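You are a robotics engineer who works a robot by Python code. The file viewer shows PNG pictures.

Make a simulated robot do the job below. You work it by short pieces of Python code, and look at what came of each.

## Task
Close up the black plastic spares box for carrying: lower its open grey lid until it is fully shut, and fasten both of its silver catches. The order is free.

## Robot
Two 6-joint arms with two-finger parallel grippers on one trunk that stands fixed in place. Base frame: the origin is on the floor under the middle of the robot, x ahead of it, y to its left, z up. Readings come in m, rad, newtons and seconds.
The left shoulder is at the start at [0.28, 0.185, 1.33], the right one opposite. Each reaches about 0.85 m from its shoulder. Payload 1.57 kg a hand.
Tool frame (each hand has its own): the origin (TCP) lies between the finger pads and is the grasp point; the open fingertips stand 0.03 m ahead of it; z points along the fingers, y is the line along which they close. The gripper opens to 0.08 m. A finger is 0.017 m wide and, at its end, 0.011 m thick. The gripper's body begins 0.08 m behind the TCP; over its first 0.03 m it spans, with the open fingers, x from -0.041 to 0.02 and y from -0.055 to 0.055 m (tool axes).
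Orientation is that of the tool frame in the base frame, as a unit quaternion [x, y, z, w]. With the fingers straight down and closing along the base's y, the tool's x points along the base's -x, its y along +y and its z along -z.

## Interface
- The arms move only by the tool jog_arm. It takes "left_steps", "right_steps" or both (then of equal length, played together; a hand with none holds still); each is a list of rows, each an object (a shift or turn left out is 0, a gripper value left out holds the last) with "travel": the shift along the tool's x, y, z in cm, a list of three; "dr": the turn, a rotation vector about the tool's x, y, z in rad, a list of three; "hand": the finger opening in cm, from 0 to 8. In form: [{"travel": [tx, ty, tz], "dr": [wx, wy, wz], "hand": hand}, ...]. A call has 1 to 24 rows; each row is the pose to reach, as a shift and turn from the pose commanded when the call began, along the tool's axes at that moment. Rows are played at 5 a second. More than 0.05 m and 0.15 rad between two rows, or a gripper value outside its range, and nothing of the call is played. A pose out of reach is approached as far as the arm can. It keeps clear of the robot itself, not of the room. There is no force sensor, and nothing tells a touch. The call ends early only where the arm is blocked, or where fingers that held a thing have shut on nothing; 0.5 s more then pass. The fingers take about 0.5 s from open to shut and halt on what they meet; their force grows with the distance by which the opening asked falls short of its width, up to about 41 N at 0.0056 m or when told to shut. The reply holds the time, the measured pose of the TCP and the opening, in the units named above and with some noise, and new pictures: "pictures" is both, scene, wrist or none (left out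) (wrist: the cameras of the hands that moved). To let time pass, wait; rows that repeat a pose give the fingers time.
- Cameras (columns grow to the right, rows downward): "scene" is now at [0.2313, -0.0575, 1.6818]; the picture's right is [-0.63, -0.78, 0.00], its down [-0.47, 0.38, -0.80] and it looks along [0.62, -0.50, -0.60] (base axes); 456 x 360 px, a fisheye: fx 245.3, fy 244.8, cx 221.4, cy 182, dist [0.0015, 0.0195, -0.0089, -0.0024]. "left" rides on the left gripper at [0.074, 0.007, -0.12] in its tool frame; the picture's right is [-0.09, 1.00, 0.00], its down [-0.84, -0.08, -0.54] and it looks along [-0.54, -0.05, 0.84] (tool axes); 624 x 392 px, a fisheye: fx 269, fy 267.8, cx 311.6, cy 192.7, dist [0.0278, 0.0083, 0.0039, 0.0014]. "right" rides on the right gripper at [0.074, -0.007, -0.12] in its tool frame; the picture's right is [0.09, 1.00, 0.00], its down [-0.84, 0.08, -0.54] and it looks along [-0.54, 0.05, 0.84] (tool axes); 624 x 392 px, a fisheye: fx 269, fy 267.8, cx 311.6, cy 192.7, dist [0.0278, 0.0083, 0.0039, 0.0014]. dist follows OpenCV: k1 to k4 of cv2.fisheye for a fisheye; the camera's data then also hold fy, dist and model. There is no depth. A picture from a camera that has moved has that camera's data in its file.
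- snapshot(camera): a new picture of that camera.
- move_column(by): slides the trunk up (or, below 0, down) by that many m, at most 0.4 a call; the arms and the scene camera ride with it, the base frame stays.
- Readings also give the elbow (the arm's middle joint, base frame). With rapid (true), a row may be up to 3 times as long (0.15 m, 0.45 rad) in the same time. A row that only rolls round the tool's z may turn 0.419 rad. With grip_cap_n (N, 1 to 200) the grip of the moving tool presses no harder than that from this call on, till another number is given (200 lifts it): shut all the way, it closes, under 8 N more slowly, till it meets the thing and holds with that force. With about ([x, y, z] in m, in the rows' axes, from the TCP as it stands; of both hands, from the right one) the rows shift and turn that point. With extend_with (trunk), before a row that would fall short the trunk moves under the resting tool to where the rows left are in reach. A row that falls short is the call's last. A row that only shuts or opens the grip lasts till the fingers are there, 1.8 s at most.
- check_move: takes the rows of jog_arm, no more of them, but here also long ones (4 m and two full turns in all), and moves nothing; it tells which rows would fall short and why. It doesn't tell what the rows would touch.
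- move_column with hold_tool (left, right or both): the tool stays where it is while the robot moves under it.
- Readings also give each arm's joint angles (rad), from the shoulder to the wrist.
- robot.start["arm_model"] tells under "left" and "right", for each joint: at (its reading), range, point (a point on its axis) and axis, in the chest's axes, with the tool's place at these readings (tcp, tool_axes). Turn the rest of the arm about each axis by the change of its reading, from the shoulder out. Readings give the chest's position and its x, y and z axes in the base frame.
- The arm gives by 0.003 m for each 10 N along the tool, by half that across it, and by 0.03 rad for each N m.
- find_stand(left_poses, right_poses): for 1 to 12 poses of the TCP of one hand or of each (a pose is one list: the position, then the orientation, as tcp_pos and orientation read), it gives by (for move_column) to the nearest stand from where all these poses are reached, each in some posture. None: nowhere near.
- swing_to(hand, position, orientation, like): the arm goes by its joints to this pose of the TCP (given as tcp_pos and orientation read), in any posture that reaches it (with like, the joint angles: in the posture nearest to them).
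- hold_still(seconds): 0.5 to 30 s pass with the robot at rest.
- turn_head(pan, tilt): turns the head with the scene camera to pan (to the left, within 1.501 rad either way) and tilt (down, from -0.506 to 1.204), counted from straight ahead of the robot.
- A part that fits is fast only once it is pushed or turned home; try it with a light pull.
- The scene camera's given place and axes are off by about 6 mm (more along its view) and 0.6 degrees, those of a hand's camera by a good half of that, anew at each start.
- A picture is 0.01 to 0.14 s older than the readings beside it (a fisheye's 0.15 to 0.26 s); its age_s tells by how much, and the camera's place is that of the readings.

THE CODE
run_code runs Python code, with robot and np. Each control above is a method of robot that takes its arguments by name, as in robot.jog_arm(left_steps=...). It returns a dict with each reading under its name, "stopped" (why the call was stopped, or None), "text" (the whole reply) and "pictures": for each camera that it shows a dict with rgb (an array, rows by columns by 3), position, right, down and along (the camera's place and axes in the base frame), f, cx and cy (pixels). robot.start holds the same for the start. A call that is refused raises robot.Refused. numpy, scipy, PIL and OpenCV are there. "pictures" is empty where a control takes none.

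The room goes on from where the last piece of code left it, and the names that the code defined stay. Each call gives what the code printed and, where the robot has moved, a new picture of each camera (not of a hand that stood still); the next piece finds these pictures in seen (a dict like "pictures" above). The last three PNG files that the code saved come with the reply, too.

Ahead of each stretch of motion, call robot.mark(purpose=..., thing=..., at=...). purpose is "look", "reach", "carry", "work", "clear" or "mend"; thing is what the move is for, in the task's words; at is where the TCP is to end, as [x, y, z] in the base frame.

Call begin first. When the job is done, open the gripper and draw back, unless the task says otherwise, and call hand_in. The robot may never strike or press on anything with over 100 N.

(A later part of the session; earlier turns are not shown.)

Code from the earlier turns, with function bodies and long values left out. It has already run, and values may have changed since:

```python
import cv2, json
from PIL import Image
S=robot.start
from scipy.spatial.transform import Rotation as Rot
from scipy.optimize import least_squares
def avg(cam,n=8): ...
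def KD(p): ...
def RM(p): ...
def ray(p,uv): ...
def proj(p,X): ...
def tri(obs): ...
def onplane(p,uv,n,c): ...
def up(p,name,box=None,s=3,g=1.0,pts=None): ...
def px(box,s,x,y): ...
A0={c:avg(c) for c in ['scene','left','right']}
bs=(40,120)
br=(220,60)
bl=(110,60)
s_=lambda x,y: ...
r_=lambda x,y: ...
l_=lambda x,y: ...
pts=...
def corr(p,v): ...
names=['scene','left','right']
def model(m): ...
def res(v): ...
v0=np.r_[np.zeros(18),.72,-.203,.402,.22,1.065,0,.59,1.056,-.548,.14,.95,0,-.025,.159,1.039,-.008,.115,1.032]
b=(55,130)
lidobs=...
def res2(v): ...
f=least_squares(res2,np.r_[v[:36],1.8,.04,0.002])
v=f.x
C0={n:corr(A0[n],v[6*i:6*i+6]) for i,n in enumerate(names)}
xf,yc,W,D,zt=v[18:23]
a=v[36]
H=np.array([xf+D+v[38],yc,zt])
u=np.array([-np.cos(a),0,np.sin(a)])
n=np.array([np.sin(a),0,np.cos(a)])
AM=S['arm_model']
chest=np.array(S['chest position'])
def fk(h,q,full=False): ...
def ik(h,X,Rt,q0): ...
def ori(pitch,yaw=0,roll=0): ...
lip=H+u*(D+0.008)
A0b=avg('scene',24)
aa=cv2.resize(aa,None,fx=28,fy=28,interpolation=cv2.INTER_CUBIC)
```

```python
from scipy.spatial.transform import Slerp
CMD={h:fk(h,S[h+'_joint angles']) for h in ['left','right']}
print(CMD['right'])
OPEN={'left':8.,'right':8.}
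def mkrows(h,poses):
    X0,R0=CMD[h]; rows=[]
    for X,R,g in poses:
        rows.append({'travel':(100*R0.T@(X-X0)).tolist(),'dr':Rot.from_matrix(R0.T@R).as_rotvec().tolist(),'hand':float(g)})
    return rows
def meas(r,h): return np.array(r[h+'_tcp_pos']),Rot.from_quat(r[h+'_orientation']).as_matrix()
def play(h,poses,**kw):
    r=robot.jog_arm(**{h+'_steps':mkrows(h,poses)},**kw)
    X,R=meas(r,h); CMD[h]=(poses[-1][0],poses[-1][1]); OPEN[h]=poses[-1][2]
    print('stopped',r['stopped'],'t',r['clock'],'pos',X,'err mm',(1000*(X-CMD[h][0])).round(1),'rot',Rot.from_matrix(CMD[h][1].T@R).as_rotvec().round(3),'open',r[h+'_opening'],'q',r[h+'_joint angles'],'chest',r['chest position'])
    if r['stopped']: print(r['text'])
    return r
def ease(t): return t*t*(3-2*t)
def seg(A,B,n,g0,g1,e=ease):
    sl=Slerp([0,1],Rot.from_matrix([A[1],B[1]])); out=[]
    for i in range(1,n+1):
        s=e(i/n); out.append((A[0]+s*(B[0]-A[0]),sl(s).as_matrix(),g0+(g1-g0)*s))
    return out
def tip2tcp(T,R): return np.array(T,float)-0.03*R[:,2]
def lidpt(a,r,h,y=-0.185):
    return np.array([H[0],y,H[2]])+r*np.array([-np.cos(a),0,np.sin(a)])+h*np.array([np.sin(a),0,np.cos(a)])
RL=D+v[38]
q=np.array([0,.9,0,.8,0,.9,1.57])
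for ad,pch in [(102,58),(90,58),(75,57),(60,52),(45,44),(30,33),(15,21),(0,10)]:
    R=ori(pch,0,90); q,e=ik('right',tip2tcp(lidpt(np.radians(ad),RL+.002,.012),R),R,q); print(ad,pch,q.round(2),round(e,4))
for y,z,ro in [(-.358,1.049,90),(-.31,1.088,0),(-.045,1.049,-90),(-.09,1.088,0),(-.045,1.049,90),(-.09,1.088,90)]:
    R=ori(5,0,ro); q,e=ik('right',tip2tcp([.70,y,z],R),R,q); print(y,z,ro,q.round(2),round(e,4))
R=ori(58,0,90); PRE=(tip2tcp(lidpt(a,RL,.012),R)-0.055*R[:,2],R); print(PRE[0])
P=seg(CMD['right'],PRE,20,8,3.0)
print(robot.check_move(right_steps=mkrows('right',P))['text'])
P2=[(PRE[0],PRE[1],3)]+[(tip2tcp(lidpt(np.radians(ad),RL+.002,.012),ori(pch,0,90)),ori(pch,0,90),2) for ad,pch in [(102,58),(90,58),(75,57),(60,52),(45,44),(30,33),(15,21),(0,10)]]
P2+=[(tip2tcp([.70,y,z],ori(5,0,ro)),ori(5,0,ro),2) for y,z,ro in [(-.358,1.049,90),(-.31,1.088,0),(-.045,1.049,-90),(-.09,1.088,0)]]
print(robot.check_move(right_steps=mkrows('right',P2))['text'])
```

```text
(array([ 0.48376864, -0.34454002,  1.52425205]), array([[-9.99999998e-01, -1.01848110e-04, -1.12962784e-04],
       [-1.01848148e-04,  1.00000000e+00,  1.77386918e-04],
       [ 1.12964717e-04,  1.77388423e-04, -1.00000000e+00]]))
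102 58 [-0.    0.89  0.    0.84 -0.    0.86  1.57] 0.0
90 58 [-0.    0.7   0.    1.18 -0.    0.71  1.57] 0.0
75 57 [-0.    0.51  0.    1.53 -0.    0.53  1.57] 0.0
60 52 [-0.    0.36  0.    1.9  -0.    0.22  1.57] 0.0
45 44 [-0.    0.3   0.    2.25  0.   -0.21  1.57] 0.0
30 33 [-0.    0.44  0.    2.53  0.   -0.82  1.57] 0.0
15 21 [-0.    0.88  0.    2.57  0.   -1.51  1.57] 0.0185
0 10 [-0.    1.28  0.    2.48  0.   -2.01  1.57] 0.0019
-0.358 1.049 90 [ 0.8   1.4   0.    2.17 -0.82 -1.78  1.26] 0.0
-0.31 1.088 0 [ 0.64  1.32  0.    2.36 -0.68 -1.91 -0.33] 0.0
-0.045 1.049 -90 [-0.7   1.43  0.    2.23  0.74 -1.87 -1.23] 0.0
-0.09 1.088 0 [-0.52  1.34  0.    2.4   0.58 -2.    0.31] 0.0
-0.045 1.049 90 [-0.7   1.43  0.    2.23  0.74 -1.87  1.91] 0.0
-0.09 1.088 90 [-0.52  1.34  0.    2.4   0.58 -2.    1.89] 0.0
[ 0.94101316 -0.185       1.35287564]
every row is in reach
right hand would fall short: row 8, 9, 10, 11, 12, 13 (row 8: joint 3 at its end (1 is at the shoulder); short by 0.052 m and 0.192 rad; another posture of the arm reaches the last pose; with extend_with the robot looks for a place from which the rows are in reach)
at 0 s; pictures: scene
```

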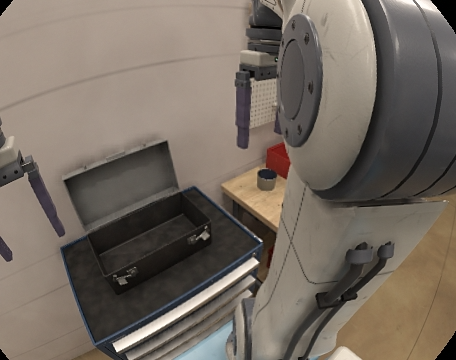

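```python
def ori2(p,psi,roll=90): return Rot.from_euler('y',p,degrees=True).as_matrix()@ori(0,psi,roll)
def trypath(L,y=-0.21,extra=[]):
    q=np.array([0,.9,0,.8,0,.9,1.57]); P=[]
    for ad,pch,psi in L:
        R=ori2(pch,psi); X=tip2tcp(lidpt(np.radians(ad),RL+.006,.012,y),R); P.append((X,R,2))
    P+=extra
    for X,R,_ in P:
        q,e=ik('right',X,R,q); print(X.round(3),q.round(2),round(e,4))
    print(robot.check_move(right_steps=mkrows('right',P))['text'])
trypath([(102,58,0),(75,57,0),(60,52,0),(45,44,0),(42,42,0),(39,40,0),(36,38,0),(33,36,0),(30,33,0)],-0.185)
ex=[(tip2tcp([.697,y,z],ori2(10,20)),ori2(10,20),0) for y,z in [(-.365,1.03),(-.355,1.06),(-.325,1.08)]]
trypath([(102,58,15),(90,57,18),(75,54,22),(60,48,26),(45,40,29),(30,30,30),(15,19,30),(0,8,30)],-0.21,ex)
```

```text
[ 0.97  -0.185  1.312] [-0.    0.89  0.    0.82 -0.    0.87  1.57] 0.0
[ 0.867 -0.185  1.315] [-0.    0.5   0.    1.53 -0.    0.54  1.57] 0.0
[ 0.811 -0.185  1.295] [-0.    0.34  0.    1.91 -0.    0.23  1.57] 0.0
[ 0.761 -0.185  1.259] [-0.    0.28  0.    2.26  0.   -0.2   1.57] 0.0
[ 0.752 -0.185  1.251] [-0.    0.29  0.    2.32  0.   -0.31  1.57] 0.0
[ 0.743 -0.185  1.242] [-0.    0.3   0.    2.39  0.   -0.42  1.57] 0.0
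[ 0.735 -0.185  1.232] [-0.    0.33  0.    2.44  0.   -0.54  1.57] 0.0
[ 0.727 -0.185  1.222] [-0.    0.37  0.    2.49  0.   -0.66  1.57] 0.0
[ 0.72  -0.185  1.211] [-0.    0.42  0.    2.55  0.   -0.82  1.57] 0.0
every row is in reach
[ 0.971 -0.218  1.312] [0.16 0.96 0.   0.7  0.41 1.   1.2 ] 0.0
[ 0.925 -0.219  1.318] [0.19 0.75 0.   1.11 0.56 0.85 1.  ] 0.0
[ 0.867 -0.221  1.312] [0.25 0.57 0.   1.49 0.83 0.74 0.66] 0.0
[ 0.812 -0.223  1.291] [0.33 0.46 0.   1.83 1.23 0.7  0.13] 0.0
[ 0.762 -0.225  1.255] [ 0.42  0.46  0.    2.12  1.64  0.8  -0.48] 0.0
[ 0.722 -0.225  1.208] [ 0.51  0.6   0.    2.32  1.94  1.03 -1.06] 0.0
[ 0.696 -0.225  1.152] [ 0.58  0.89  0.    2.37  2.04  1.34 -1.51] 0.0
[ 0.684 -0.225  1.091] [ 0.62  1.23  0.    2.24  2.01  1.59 -1.8 ] 0.0
[ 0.669 -0.375  1.035] [ 0.97  1.36  0.    1.93  1.84  1.44 -1.65] 0.0
[ 0.669 -0.365  1.065] [ 0.95  1.27  0.    2.03  1.85  1.45 -1.66] 0.0
[ 0.669 -0.335  1.085] [ 0.89  1.21  0.    2.15  1.92  1.48 -1.72] 0.0
every row is in reach
at 0 s; pictures: scene
```

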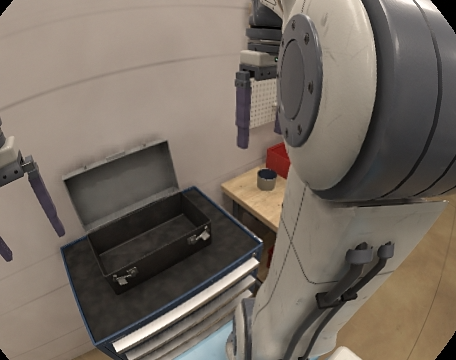

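```python
YL=-0.203
R=ori2(56,15); G0=(tip2tcp(lidpt(a,RL,.012,YL),R),R); PRE=(G0[0]-0.05*R[:,2],R)
P=seg(CMD['right'],PRE,20,8,3.2)
q=np.array(S['right_joint angles'])
for X,Rr,g in P[::3]+P[-1:]:
    q,e=ik('right',X,Rr,q); print(q.round(2),round(e,4))
print(ik('right',*G0,q))
c=robot.check_move(right_steps=mkrows('right',P))['text']; print(c)
if 'every row' in c:
    robot.mark(purpose='reach',thing='grey lid of the spares box',at=G0[0].tolist())
    r=play('right',P)
    A1={c:avg(c) for c in ['scene','right']}
    up(A1['right'],'r.png',None,2); up(A1['scene'],'s.png',None,3)
```

```text
[ 0.65 -0.16  0.    1.55  0.01  1.76 -0.64] 0.0
[ 0.58 -0.08  0.    1.54  0.07  1.7  -0.42] 0.0
[ 0.48  0.07  0.    1.49  0.2   1.56 -0.08] 0.0
[0.38 0.26 0.   1.4  0.33 1.36 0.29] 0.0
[0.29 0.47 0.   1.27 0.43 1.15 0.63] 0.0
[0.22 0.65 0.   1.1  0.47 0.99 0.92] 0.0
[0.18 0.78 0.   0.96 0.46 0.92 1.11] 0.0
[0.18 0.79 0.   0.95 0.46 0.92 1.12] 0.0
(array([0.14599165, 0.91648924, 0.        , 0.83336256, 0.4461021 ,
       0.88762236, 1.14930255]), np.float64(1.678225872586674e-10))
every row is in reach
stopped None t 4.6 pos [ 0.944  -0.2233  1.3457] err mm [1.2 0.4 0.8] rot [ 0.     0.002 -0.001] open 0.0331 q [0.178, 0.787, 0.0, 0.946, 0.461, 0.918, 1.121] chest [0.2792, -0.0005, 1.3299]
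at 5 s; pictures: scene, right, r.png, s.png
```

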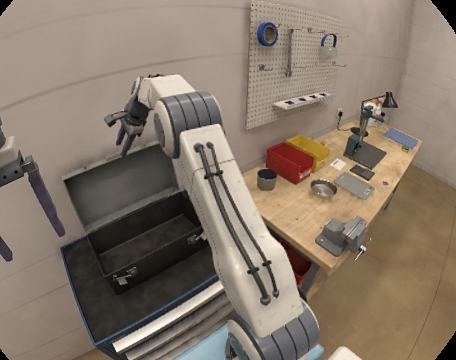

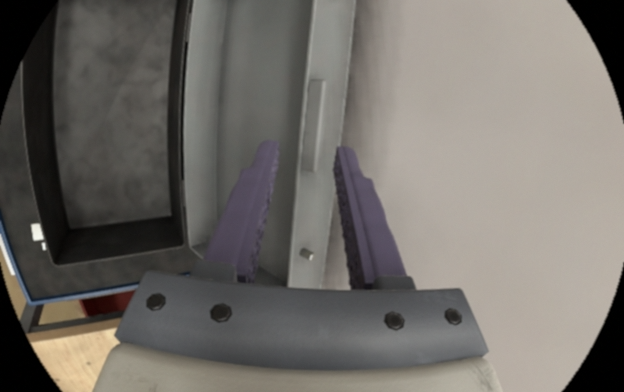

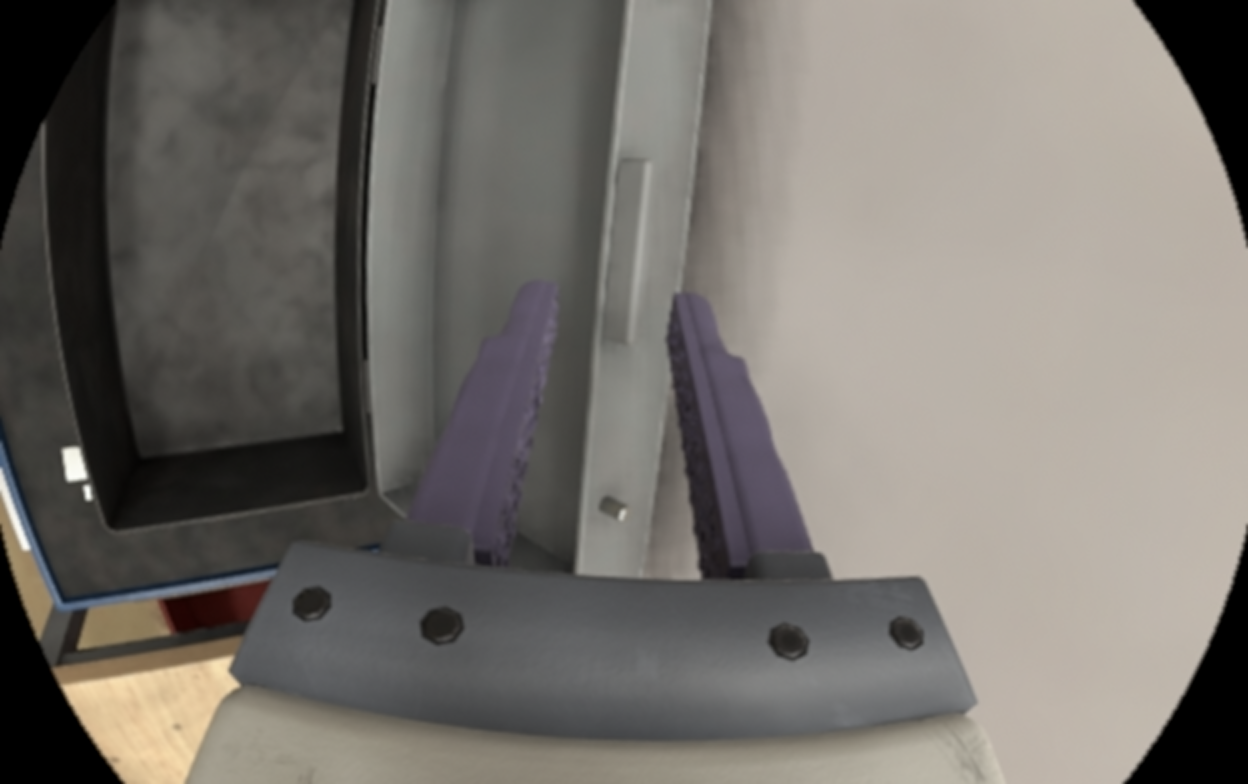

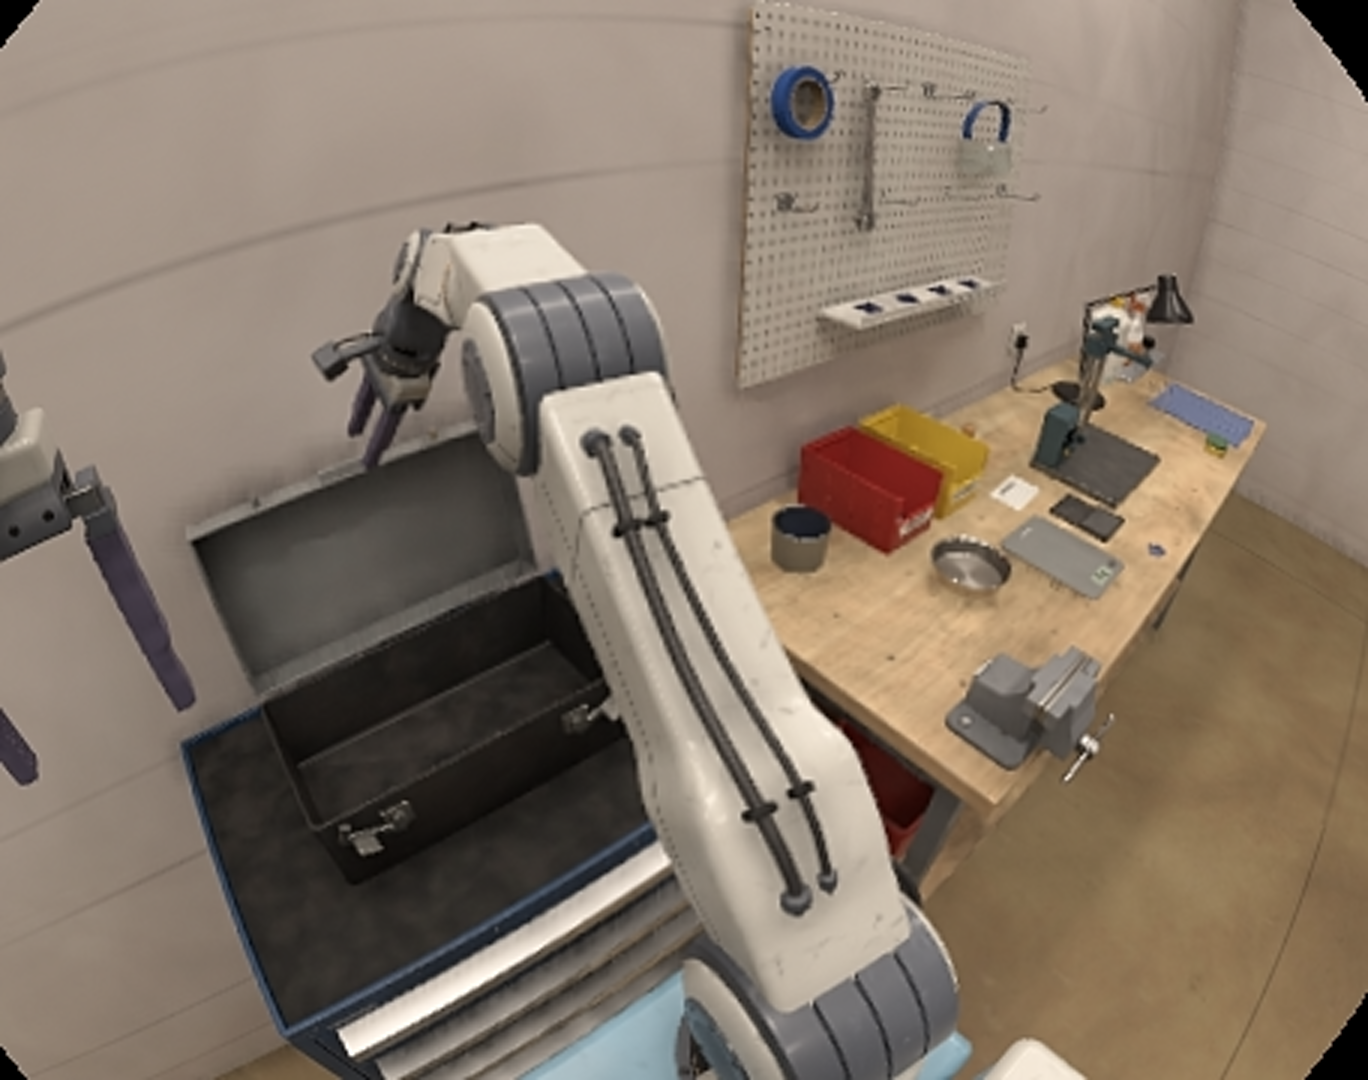

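```python
def upc(p,name,box,s,lo=0,hi=255,pts=None):
    q=dict(p); q['rgbf']=np.clip((p['rgbf']-lo)*255/(hi-lo),0,255); return up(q,name,box,s,1.0,pts)
upc(A1['right'],'r.png',(250,60,380,280),6,60,200)
up(A1['right'],'l.png',(10,190,230,320),6,0.7)
upc(A0b,'s.png',(55,130,185,200),10,40,190);
```

```text
at 5 s; pictures: r.png, l.png, s.png
```

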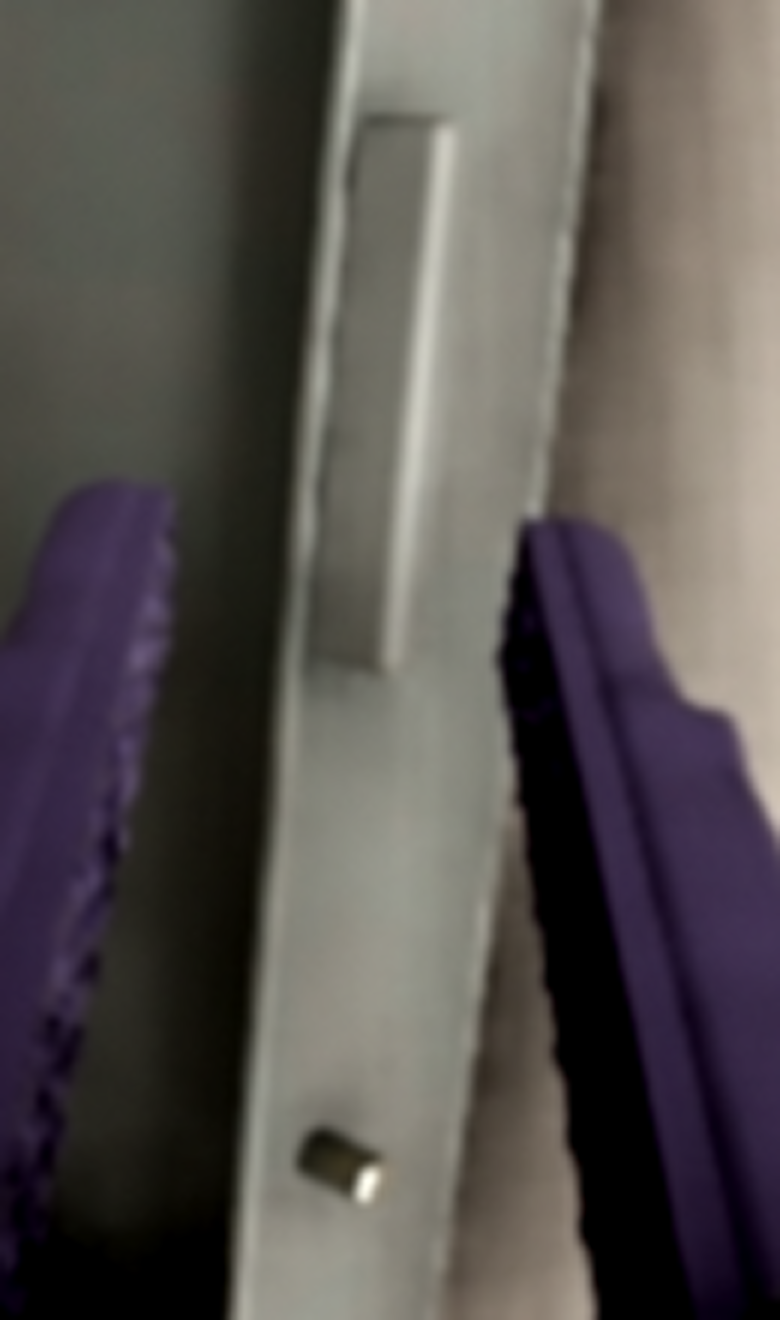

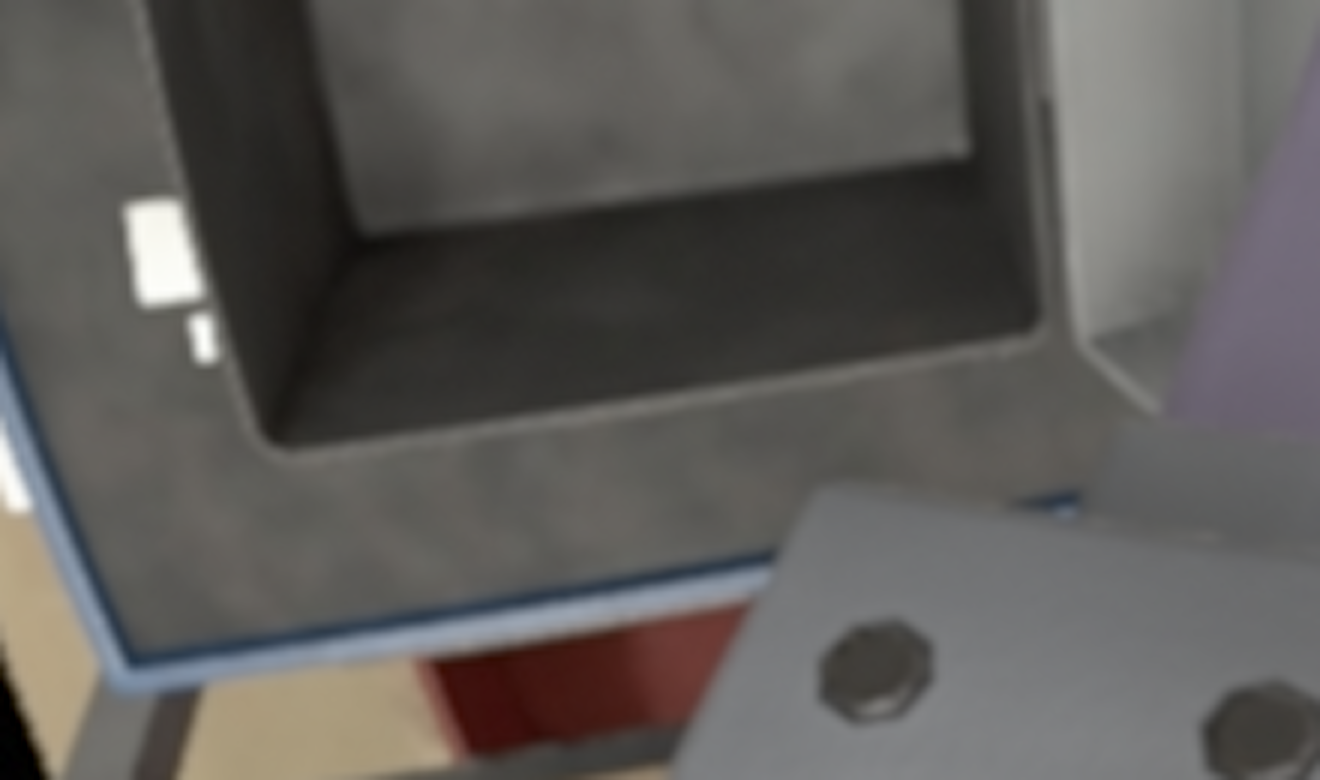

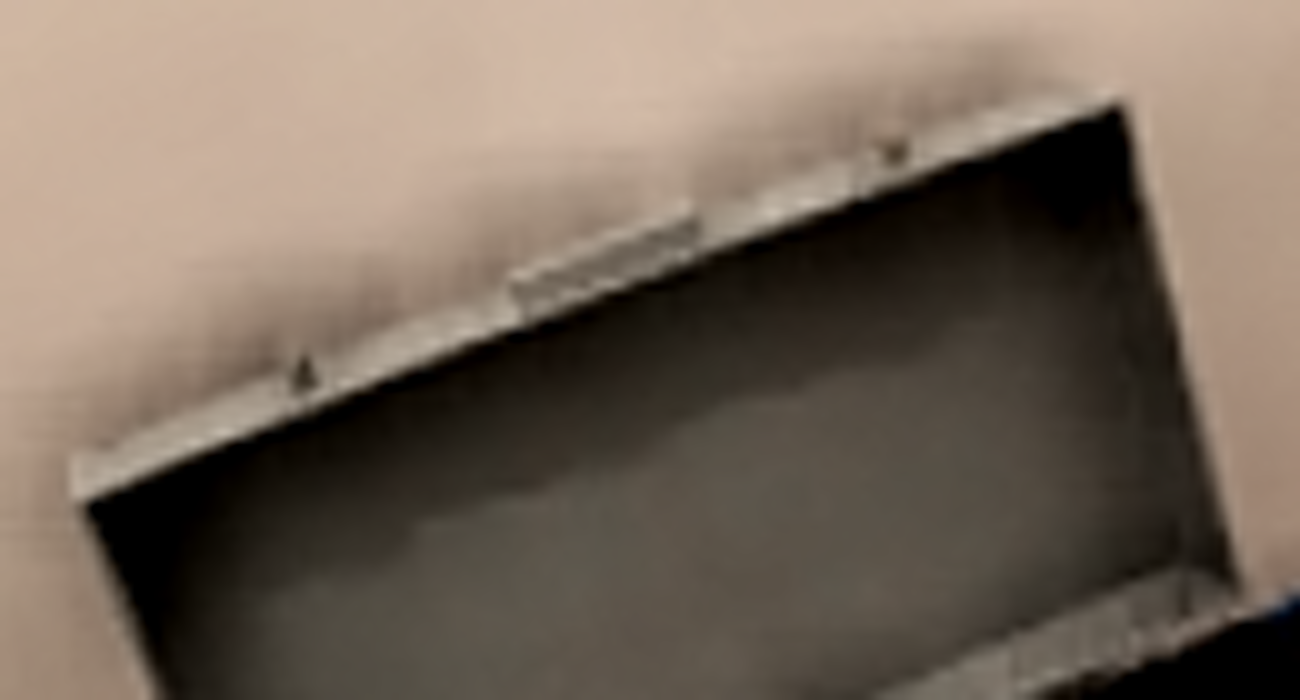

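```python
par=dict(xf=.7156,yc=-.2017,W=.398,D=.21,zt=1.075,yaw=0.,cx0=.586,cx1=1.04,cy0=-.542,cy1=.135,cz=.965,cyaw=0.,tx=-.025,ty=.157,tz=1.049,pvx=-.008,pvy=.113,pvz=1.043,a=1.786,hl=.05,e=.004,lw=.035,lr=.014,lh=.006,lt=.004,ph=.012,pr=.012,pny=.113)
keys=list(par)
def geo(m):
    R=Rot.from_euler('z',m['yaw']).as_matrix(); O=np.array([m['xf'],m['yc'],0]); B=lambda a,b,c:O+R@np.array([a,b,c])
    Rc=Rot.from_euler('z',m['cyaw']).as_matrix(); C=lambda a,b:Rc@np.array([m[a],m[b],m['cz']])
    W,D,zt,e,a=m['W'],m['D'],m['zt'],m['e'],m['a']; u=np.array([-np.cos(a),0,np.sin(a)]); n=np.array([np.sin(a),0,np.cos(a)])
    L=lambda r,y,h:B(*(np.array([D+e,y,zt])+(D+e+r)*u+h*n))
    return {'FL top':B(0,W/2,zt),'FR top':B(0,-W/2,zt),'BL top':B(D,W/2,zt),'BR top':B(D,-W/2,zt),'tabL':B(m['tx'],m['ty'],m['tz']),'tabR':B(m['tx'],-m['ty'],m['tz']),'pivL':B(m['pvx'],m['pvy'],m['pvz']),'pivR':B(m['pvx'],-m['pvy'],m['pvz']),
     'cabFL':C('cx0','cy1'),'cabFR':C('cx0','cy0'),'cabBL':C('cx1','cy1'),'cabBR':C('cx1','cy0'),'rimL':L(0,W/2,0),'rimR':L(0,-W/2,0),'topL':L(0,W/2,m['hl']),'topR':L(0,-W/2,m['hl']),'lidBR':L(-D,-W/2,0),'lidBL':L(-D,W/2,0),
     'lipL0':L(0,m['lw'],m['lh']),'lipR0':L(0,-m['lw'],m['lh']),'lipL1':L(m['lr'],m['lw'],m['lh']),'lipR1':L(m['lr'],-m['lw'],m['lh']),'lipL2':L(m['lr'],m['lw'],m['lh']+m['lt']),'lipR2':L(m['lr'],-m['lw'],m['lh']+m['lt']),
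     'pinR0':L(0,-m['pny'],m['ph']),'pinR1':L(m['pr'],-m['pny'],m['ph']),'pinRm':L(m['pr']/2,-m['pny'],m['ph']-.002),'pinLm':L(m['pr']/2,m['pny'],m['ph']-.002)}
OBS=[]
for k,o in list(pts.items())+list(lidobs.items()):
    if 'bot' in k: continue
    for p,uv in o: OBS.append((k,[n for n in names if A0[n] is p][0],p,uv))
r1=lambda x,y:px((250,60),6,x,y); r2=lambda x,y:px((10,190),6,x,y); r3=lambda x,y:px((0,0),2,x,y); s1=lambda x,y:px((55,130),10,x,y)
for k,uv in {'lipL0':r1(360,117),'lipL1':r1(435,121),'lipL2':r1(458,123),'lipR0':r1(305,650),'lipR1':r1(381,668),'lipR2':r1(402,669),'pinR0':r1(314,1149),'pinR1':r1(368,1185),
  'FR top':r2(268,460),'BR top':r2(1045,340),'lidBR':r2(1080,345),'cabFR':r2(115,685)}.items(): OBS.append((k,'right',A1['right'],uv))
for k,uv in {'lipL1':s1(510,283),'lipR1':s1(695,210),'lipL0':s1(520,318),'lipR0':s1(703,243),'pinLm':s1(303,375),'pinRm':s1(893,151)}.items(): OBS.append((k,'scene',A0['scene'],uv))
LOBS=[(('rimL','rimR'),'right',A1['right'],uv) for uv in [r1(337,10),r1(292,560),r1(232,1300),r3(625,5)]]
LOBS+=[(('topL','topR'),'right',A1['right'],uv) for uv in [r1(603,10),r1(548,500),r1(447,1280),r3(712,5)]]
LOBS+=[(('FL top','FR top'),'right',A1['right'],uv) for uv in [r3(42,170),r3(54,330)]]
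LOBS+=[(('lidBL','lidBR'),'right',A1['right'],uv) for uv in [r3(381,30),r3(367,250)]]
def linres(p,A,B,uv):
    o,d=ray(p,uv); nn=np.cross(A-o,B-o); return p['f']*(nn@d)/np.linalg.norm(nn)
def res3(v):
    m=dict(zip(keys,v[18:])); G=geo(m); r=[]; cache={}
    def cc(n,p):
        if id(p) not in cache: i=names.index(n); cache[id(p)]=corr(p,v[6*i:6*i+6])
        return cache[id(p)]
    for k,n,p,uv in OBS: r+=list((proj(cc(n,p),G[k])[0]-uv)/0.6)
    for (k1,k2),n,p,uv in LOBS: r.append(linres(cc(n,p),G[k1],G[k2],uv)/0.6)
    r+=list(v[0:3]/0.004)+list(v[3:6]/0.007)+list(v[6:9]/0.002)+list(v[9:12]/0.004)+list(v[12:15]/0.002)+list(v[15:18]/0.004)
    return np.array(r)
f=least_squares(res3,np.r_[v[:18],list(par.values())],loss='soft_l1',x_scale=0.01); V=f.x
sd=np.sqrt(np.diag(np.linalg.inv(f.jac.T@f.jac)))
print(f.cost,V[:18].round(4).reshape(3,6)); M=dict(zip(keys,V[18:]))
for k,s in zip(keys,sd[18:]): print(k,round(M[k],4),round(s,4),end=' | ')
print(); G=geo(M)
for k in ['rimL','rimR','lipL0','lipL2','lipR2','pinR1']: print(k,G[k].round(4))
rr=res3(V)*.6
print([(o[0],o[1],rr[2*i:2*i+2].round(1).tolist()) for i,o in enumerate(OBS) if np.abs(rr[2*i:2*i+2]).max()>0.9])
X,R=meas(r,'right'); w=r['right_opening']
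tips=np.array([X+R@np.array([sx*.0085,sy*(w/2+t),z]) for sx in(-1,1) for sy in(-1,1) for t in (0,.011) for z in (0.03,0)])
up(corr(A1['right'],V[12:18]),'r.png',(220,60,400,280),5,1,np.r_[np.array(list(G.values())),tips])
up(corr(A1['scene'],V[0:6]),'s.png',(80,110,170,190),10,1,np.r_[np.array(list(G.values())),tips]);
```

```text
29.197462968594817 [[-0.0001 -0.0013 -0.0017  0.007  -0.0042 -0.0055]
 [ 0.     -0.0008  0.0005  0.0009  0.0009  0.0026]
 [ 0.0031  0.0022  0.0005 -0.0013  0.0093 -0.0033]]
xf 0.7124 0.0013 | yc -0.1978 0.0014 | W 0.3942 0.0019 | D 0.2041 0.0017 | zt 1.0832 0.0032 | yaw 0.0028 0.0035 | cx0 0.5851 0.0019 | cx1 1.0353 0.0036 | cy0 -0.5375 0.0032 | cy1 0.1345 0.0041 | cz 0.9692 0.0044 | cyaw 0.0054 0.0033 | tx -0.0233 0.0017 | ty 0.1554 0.001 | tz 1.0538 0.0041 | pvx -0.0069 0.0019 | pvy 0.1124 0.001 | pvz 1.0487 0.0043 | a 1.8355 0.0087 | hl 0.0602 0.0015 | e 0.0053 0.0011 | lw 0.0349 0.0005 | lr 0.0124 0.0007 | lh 0.0055 0.0009 | lt 0.0044 0.0007 | ph 0.0157 0.0014 | pr 0.0118 0.0012 | pny 0.1148 0.0015 | 
rimL [9.7600e-01 1.0000e-04 1.2853e+00]
rimR [ 0.9771 -0.3942  1.2853]
lipL0 [ 0.9817 -0.1622  1.2838]
lipL2 [ 0.9893 -0.1621  1.2946]
lipR2 [ 0.9894 -0.2319  1.2946]
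pinR1 [ 0.9951 -0.3118  1.2925]
[('FL top', 'right', [0.4, 1.0]), ('FR top', 'left', [-1.4, 0.2]), ('BL top', 'left', [-0.2, -1.2]), ('BR top', 'right', [0.1, -1.2]), ('FR top', 'right', [-1.9, 0.7]), ('cabFR', 'right', [0.0, 0.9])]
at 5 s; pictures: r.png, s.png
```

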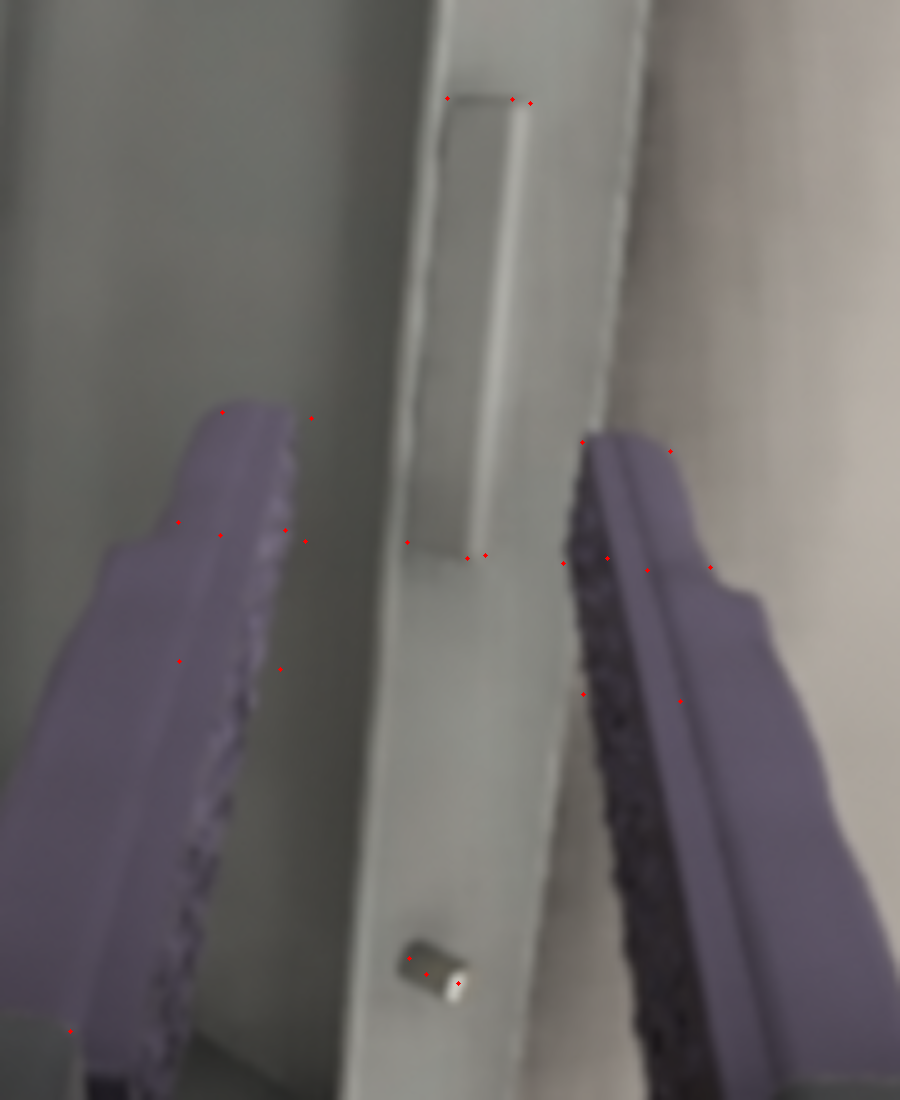

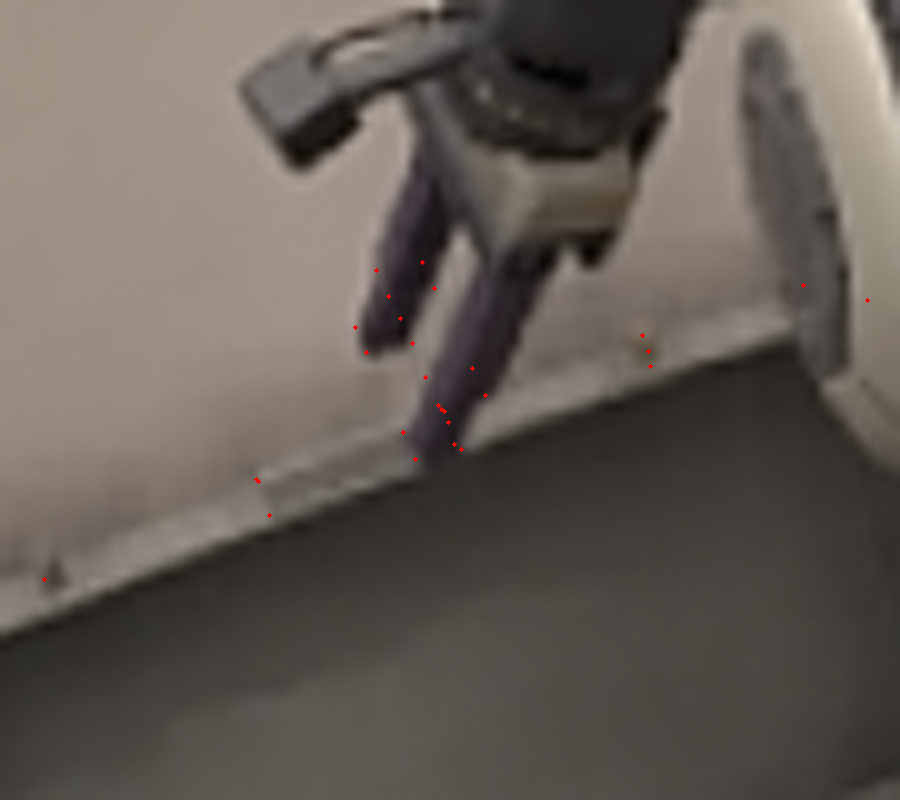

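```python
H=np.array([M['xf']+M['D']+M['e'],M['yc'],M['zt']-0.001]); RL=M['D']+M['e']+0.001; a0=np.degrees(M['a']); YL=-0.202
LR,LH0,LH1=.0124,.0055,.010
def cage(ad,p,psi,w,clr=.003,gap=0.0,g=None):
    dl=np.radians(ad-p); d=np.array([-np.cos(dl),np.sin(dl)]); m=np.array([np.sin(dl),np.cos(dl)])
    c=np.array([LR,LH1])+gap*m; rin=clr+max(0,-.008*np.sin(dl))
    lead=c+d*(c[0]-rin)/np.cos(dl); T=lead-w/2*m-.0085*np.sin(np.radians(psi))*d
    R=ori2(p,psi); return (tip2tcp(lidpt(np.radians(ad),RL+T[0],T[1],YL),R),R,w*100 if g is None else g)
G0=cage(a0,56,15,.019,gap=.0015); print(G0[0],CMD['right'][1].T@(G0[0]-CMD['right'][0]))
from scipy.interpolate import PchipInterpolator as PI
ka=[0,15,30,45,60,75,90,a0]; fp=PI(ka,[3,15,28,40,48,53,55.5,56]); fpsi=PI(ka,[30,30,30,28,25,21,18,15])
q=np.array(r['right_joint angles']); PP=[G0]
for ad in [90,75,60,45,30,22,15,8,0]:
    c=cage(ad,float(fp(ad)),float(fpsi(ad)),.019); q,e=ik('right',c[0],c[1],q); print(ad,c[0].round(3),q.round(2),round(e,4)); PP.append(c)
c=robot.check_move(right_steps=mkrows('right',PP))['text']; print(c)
if 'every row' in c:
    P=seg(CMD['right'],G0,6,3.2,3.2); P.append((G0[0],G0[1],1.9))
    robot.mark(purpose='reach',thing='grey lid of the spares box',at=G0[0].tolist())
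    r=play('right',P,grip_cap_n=10)
    A2={c:avg(c) for c in ['scene','right']}
    up(corr(A2['right'],V[12:18]),'r.png',(220,60,400,280),5,1,np.array(list(G.values()))); up(A2['scene'],'s.png',(80,110,170,190),10)
```

```text
[ 0.97461551 -0.20976457  1.30258769] [-0.00020144  0.0027034   0.05461548]
90 [ 0.913 -0.211  1.316] [0.18 0.69 0.   1.24 0.62 0.77 0.93] 0.0
75 [ 0.854 -0.213  1.311] [0.24 0.52 0.   1.6  0.87 0.68 0.6 ] 0.0
60 [ 0.798 -0.215  1.289] [0.31 0.42 0.   1.91 1.27 0.67 0.09] 0.0
45 [ 0.749 -0.216  1.253] [ 0.41  0.43  0.    2.19  1.7   0.78 -0.54] 0.0
30 [ 0.711 -0.217  1.204] [ 0.51  0.61  0.    2.38  1.99  1.09 -1.16] 0.0
22 [ 0.696 -0.217  1.174] [ 0.55  0.79  0.    2.41  2.05  1.28 -1.44] 0.0
15 [ 0.687 -0.217  1.146] [ 0.58  0.96  0.    2.39  2.06  1.44 -1.63] 0.0
8 [ 0.68  -0.217  1.117] [ 0.6   1.14  0.    2.33  2.03  1.57 -1.78] 0.0
0 [ 0.677 -0.217  1.084] [ 0.62  1.32  0.    2.21  1.99  1.69 -1.9 ] 0.0
every row is in reach
stopped None t 7.1 pos [ 0.9761 -0.2094  1.3028] err mm [1.5 0.4 0.2] rot [ 0.     0.002 -0.001] open 0.0213 q [0.145, 0.941, 0.0, 0.792, 0.443, 0.901, 1.157] chest [0.2792, -0.0004, 1.3299]
at 7 s; pictures: scene, right, r.png, s.png
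```

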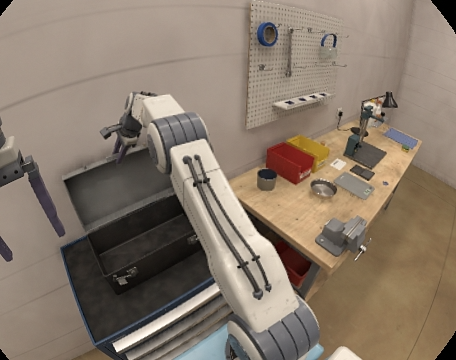

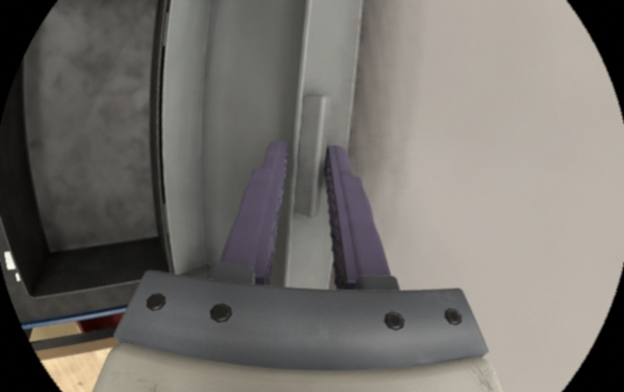

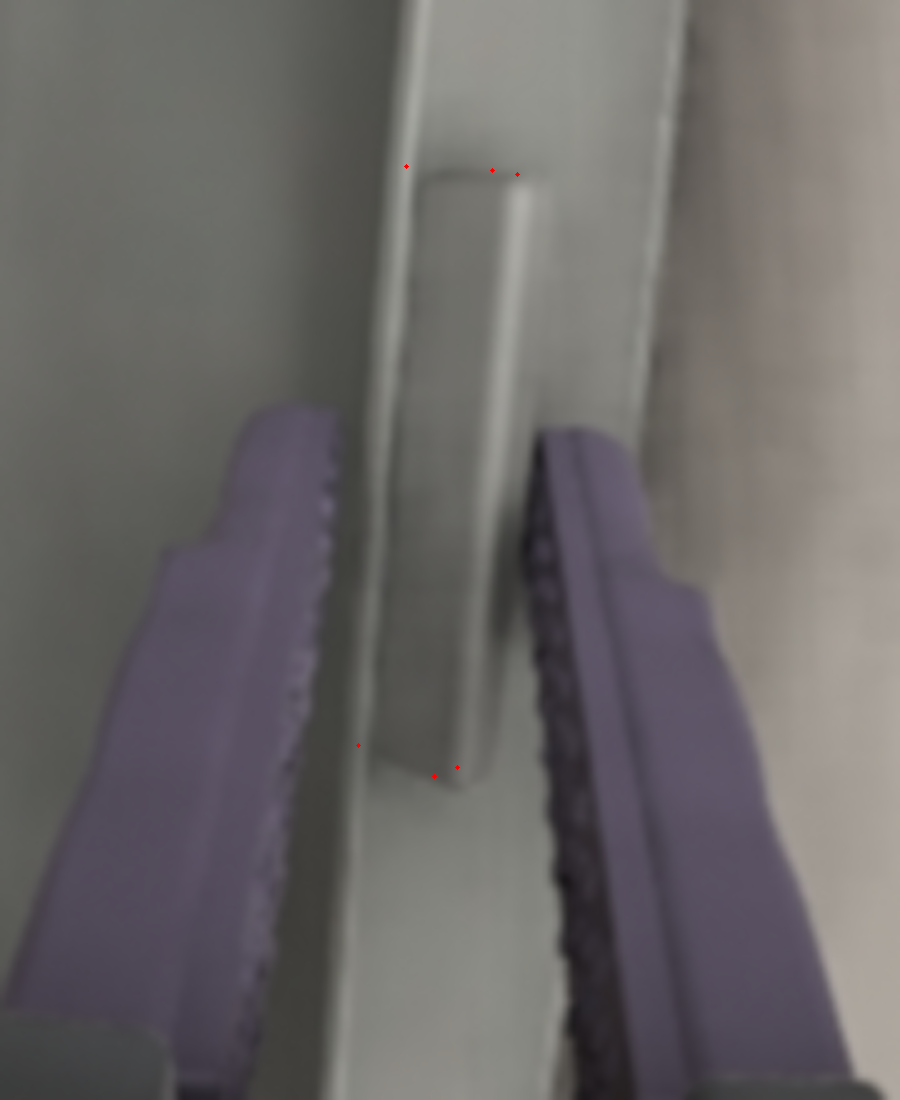

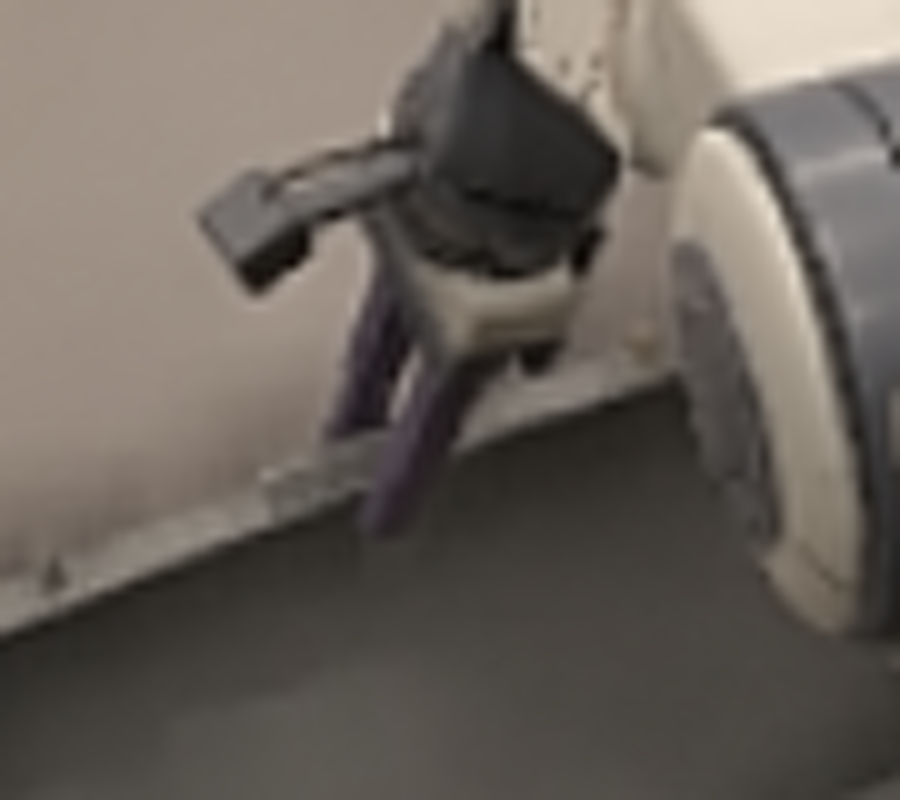

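```python
rs=[robot.snapshot(camera='right') for _ in range(3)]
print(rs[0]['text']); print([x['pictures']['right']['position'] for x in rs], [x['pictures']['right']['along'] for x in rs])
r4=lambda x,y:px((220,60),5,x,y)
for k,uv in {'lipL0':r4(421,173),'lipL1':r4(508,179),'lipL2':r4(534,183),'lipR0':r4(372,752),'lipR1':r4(455,787),'lipR2':r4(476,780)}.items(): OBS.append((k,'right',A2['right'],uv))
LOBS+=[(('rimL','rimR'),'right',A2['right'],uv) for uv in [r4(413,10),r4(370,420),r4(328,1080)]]
LOBS+=[(('topL','topR'),'right',A2['right'],uv) for uv in [r4(687,10),r4(648,400)]]
f=least_squares(res3,V,loss='soft_l1',x_scale=0.01); V=f.x
sd=np.sqrt(np.diag(np.linalg.inv(f.jac.T@f.jac)))
print(f.cost,V[:18].round(4).reshape(3,6)); M=dict(zip(keys,V[18:]))
for k,s in zip(keys,sd[18:]): print(k,round(M[k],4),round(s,4),end=' | ')
print(); G=geo(M)
for k in ['rimL','rimR','lipL0','lipL2','lipR2','pinR1']: print(k,G[k].round(4))
rr=res3(V)*.6
print([(o[0],o[1],rr[2*i:2*i+2].round(1).tolist()) for i,o in enumerate(OBS) if np.abs(rr[2*i:2*i+2]).max()>0.9]); print(rr[2*len(OBS):-18].round(1))
up(corr(A2['right'],V[12:18]),'r.png',(0,0,400,330),3,0.7,np.array(list(G.values())));
```

```text
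taken
[array([ 0.8944, -0.1693,  1.4112]), array([ 0.8944, -0.1693,  1.4112]), array([ 0.8944, -0.1693,  1.4112])] [array([ 0.5739, -0.3025, -0.7609]), array([ 0.5739, -0.3025, -0.7609]), array([ 0.5739, -0.3025, -0.7609])]
63.31472746897009 [[-0.0015 -0.0016 -0.001   0.0047 -0.0053 -0.0019]
 [ 0.0014  0.      0.0003 -0.0006  0.0034  0.0059]
 [-0.001  -0.001  -0.0002 -0.0078  0.0182  0.0033]]
xf 0.7138 0.0013 | yc -0.195 0.0014 | W 0.3945 0.0018 | D 0.2056 0.0023 | zt 1.0831 0.0028 | yaw -0.0015 0.0037 | cx0 0.5874 0.0019 | cx1 1.0384 0.0039 | cy0 -0.5319 0.0033 | cy1 0.1404 0.0045 | cz 0.9686 0.0041 | cyaw 0.0027 0.0035 | tx -0.0232 0.0018 | ty 0.1556 0.0011 | tz 1.0536 0.004 | pvx -0.0066 0.002 | pvy 0.1124 0.001 | pvz 1.048 0.0041 | a 1.8202 0.009 | hl 0.0581 0.0014 | e 0.0037 0.0017 | lw 0.0345 0.0004 | lr 0.0127 0.0005 | lh 0.005 0.0009 | lt 0.0041 0.0008 | ph 0.014 0.0014 | pr 0.0117 0.0012 | pny 0.1132 0.0012 | 
rimL [0.9751 0.0019 1.2859]
rimR [ 0.9745 -0.3926  1.2859]
lipL0 [ 0.9797 -0.1609  1.2847]
lipL2 [ 0.9867 -0.1609  1.296 ]
lipR2 [ 0.9866 -0.2299  1.296 ]
pinR1 [ 0.9911 -0.3085  1.2937]
[('FR top', 'left', [-1.6, 0.1]), ('BL top', 'left', [-0.3, -0.9]), ('BR top', 'scene', [-0.9, -1.2]), ('BR top', 'right', [0.1, -1.0]), ('lipL1', 'right', [1.5, 0.0]), ('lipL2', 'right', [1.0, 0.5]), ('lipR0', 'right', [1.5, 0.4]), ('lipR1', 'right', [1.4, 0.9]), ('lipR2', 'right', [1.2, 0.1]), ('FR top', 'right', [-1.6, 2.1]), ('BR top', 'right', [2.5, -0.2]), ('cabFR', 'right', [-0.2, 2.0]), ('lipR1', 'right', [-1.4, -0.4]), ('lipR2', 'right', [-1.2, -0.7])]
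[ 1.5  0.7  1.3  1.1  0.2  0.5  0.5  0.2 -1.  -0.2  0.9  0.5 -2.2 -1.
 -1.5 -0.5 -1.3]
at 7 s; pictures: r.png
```

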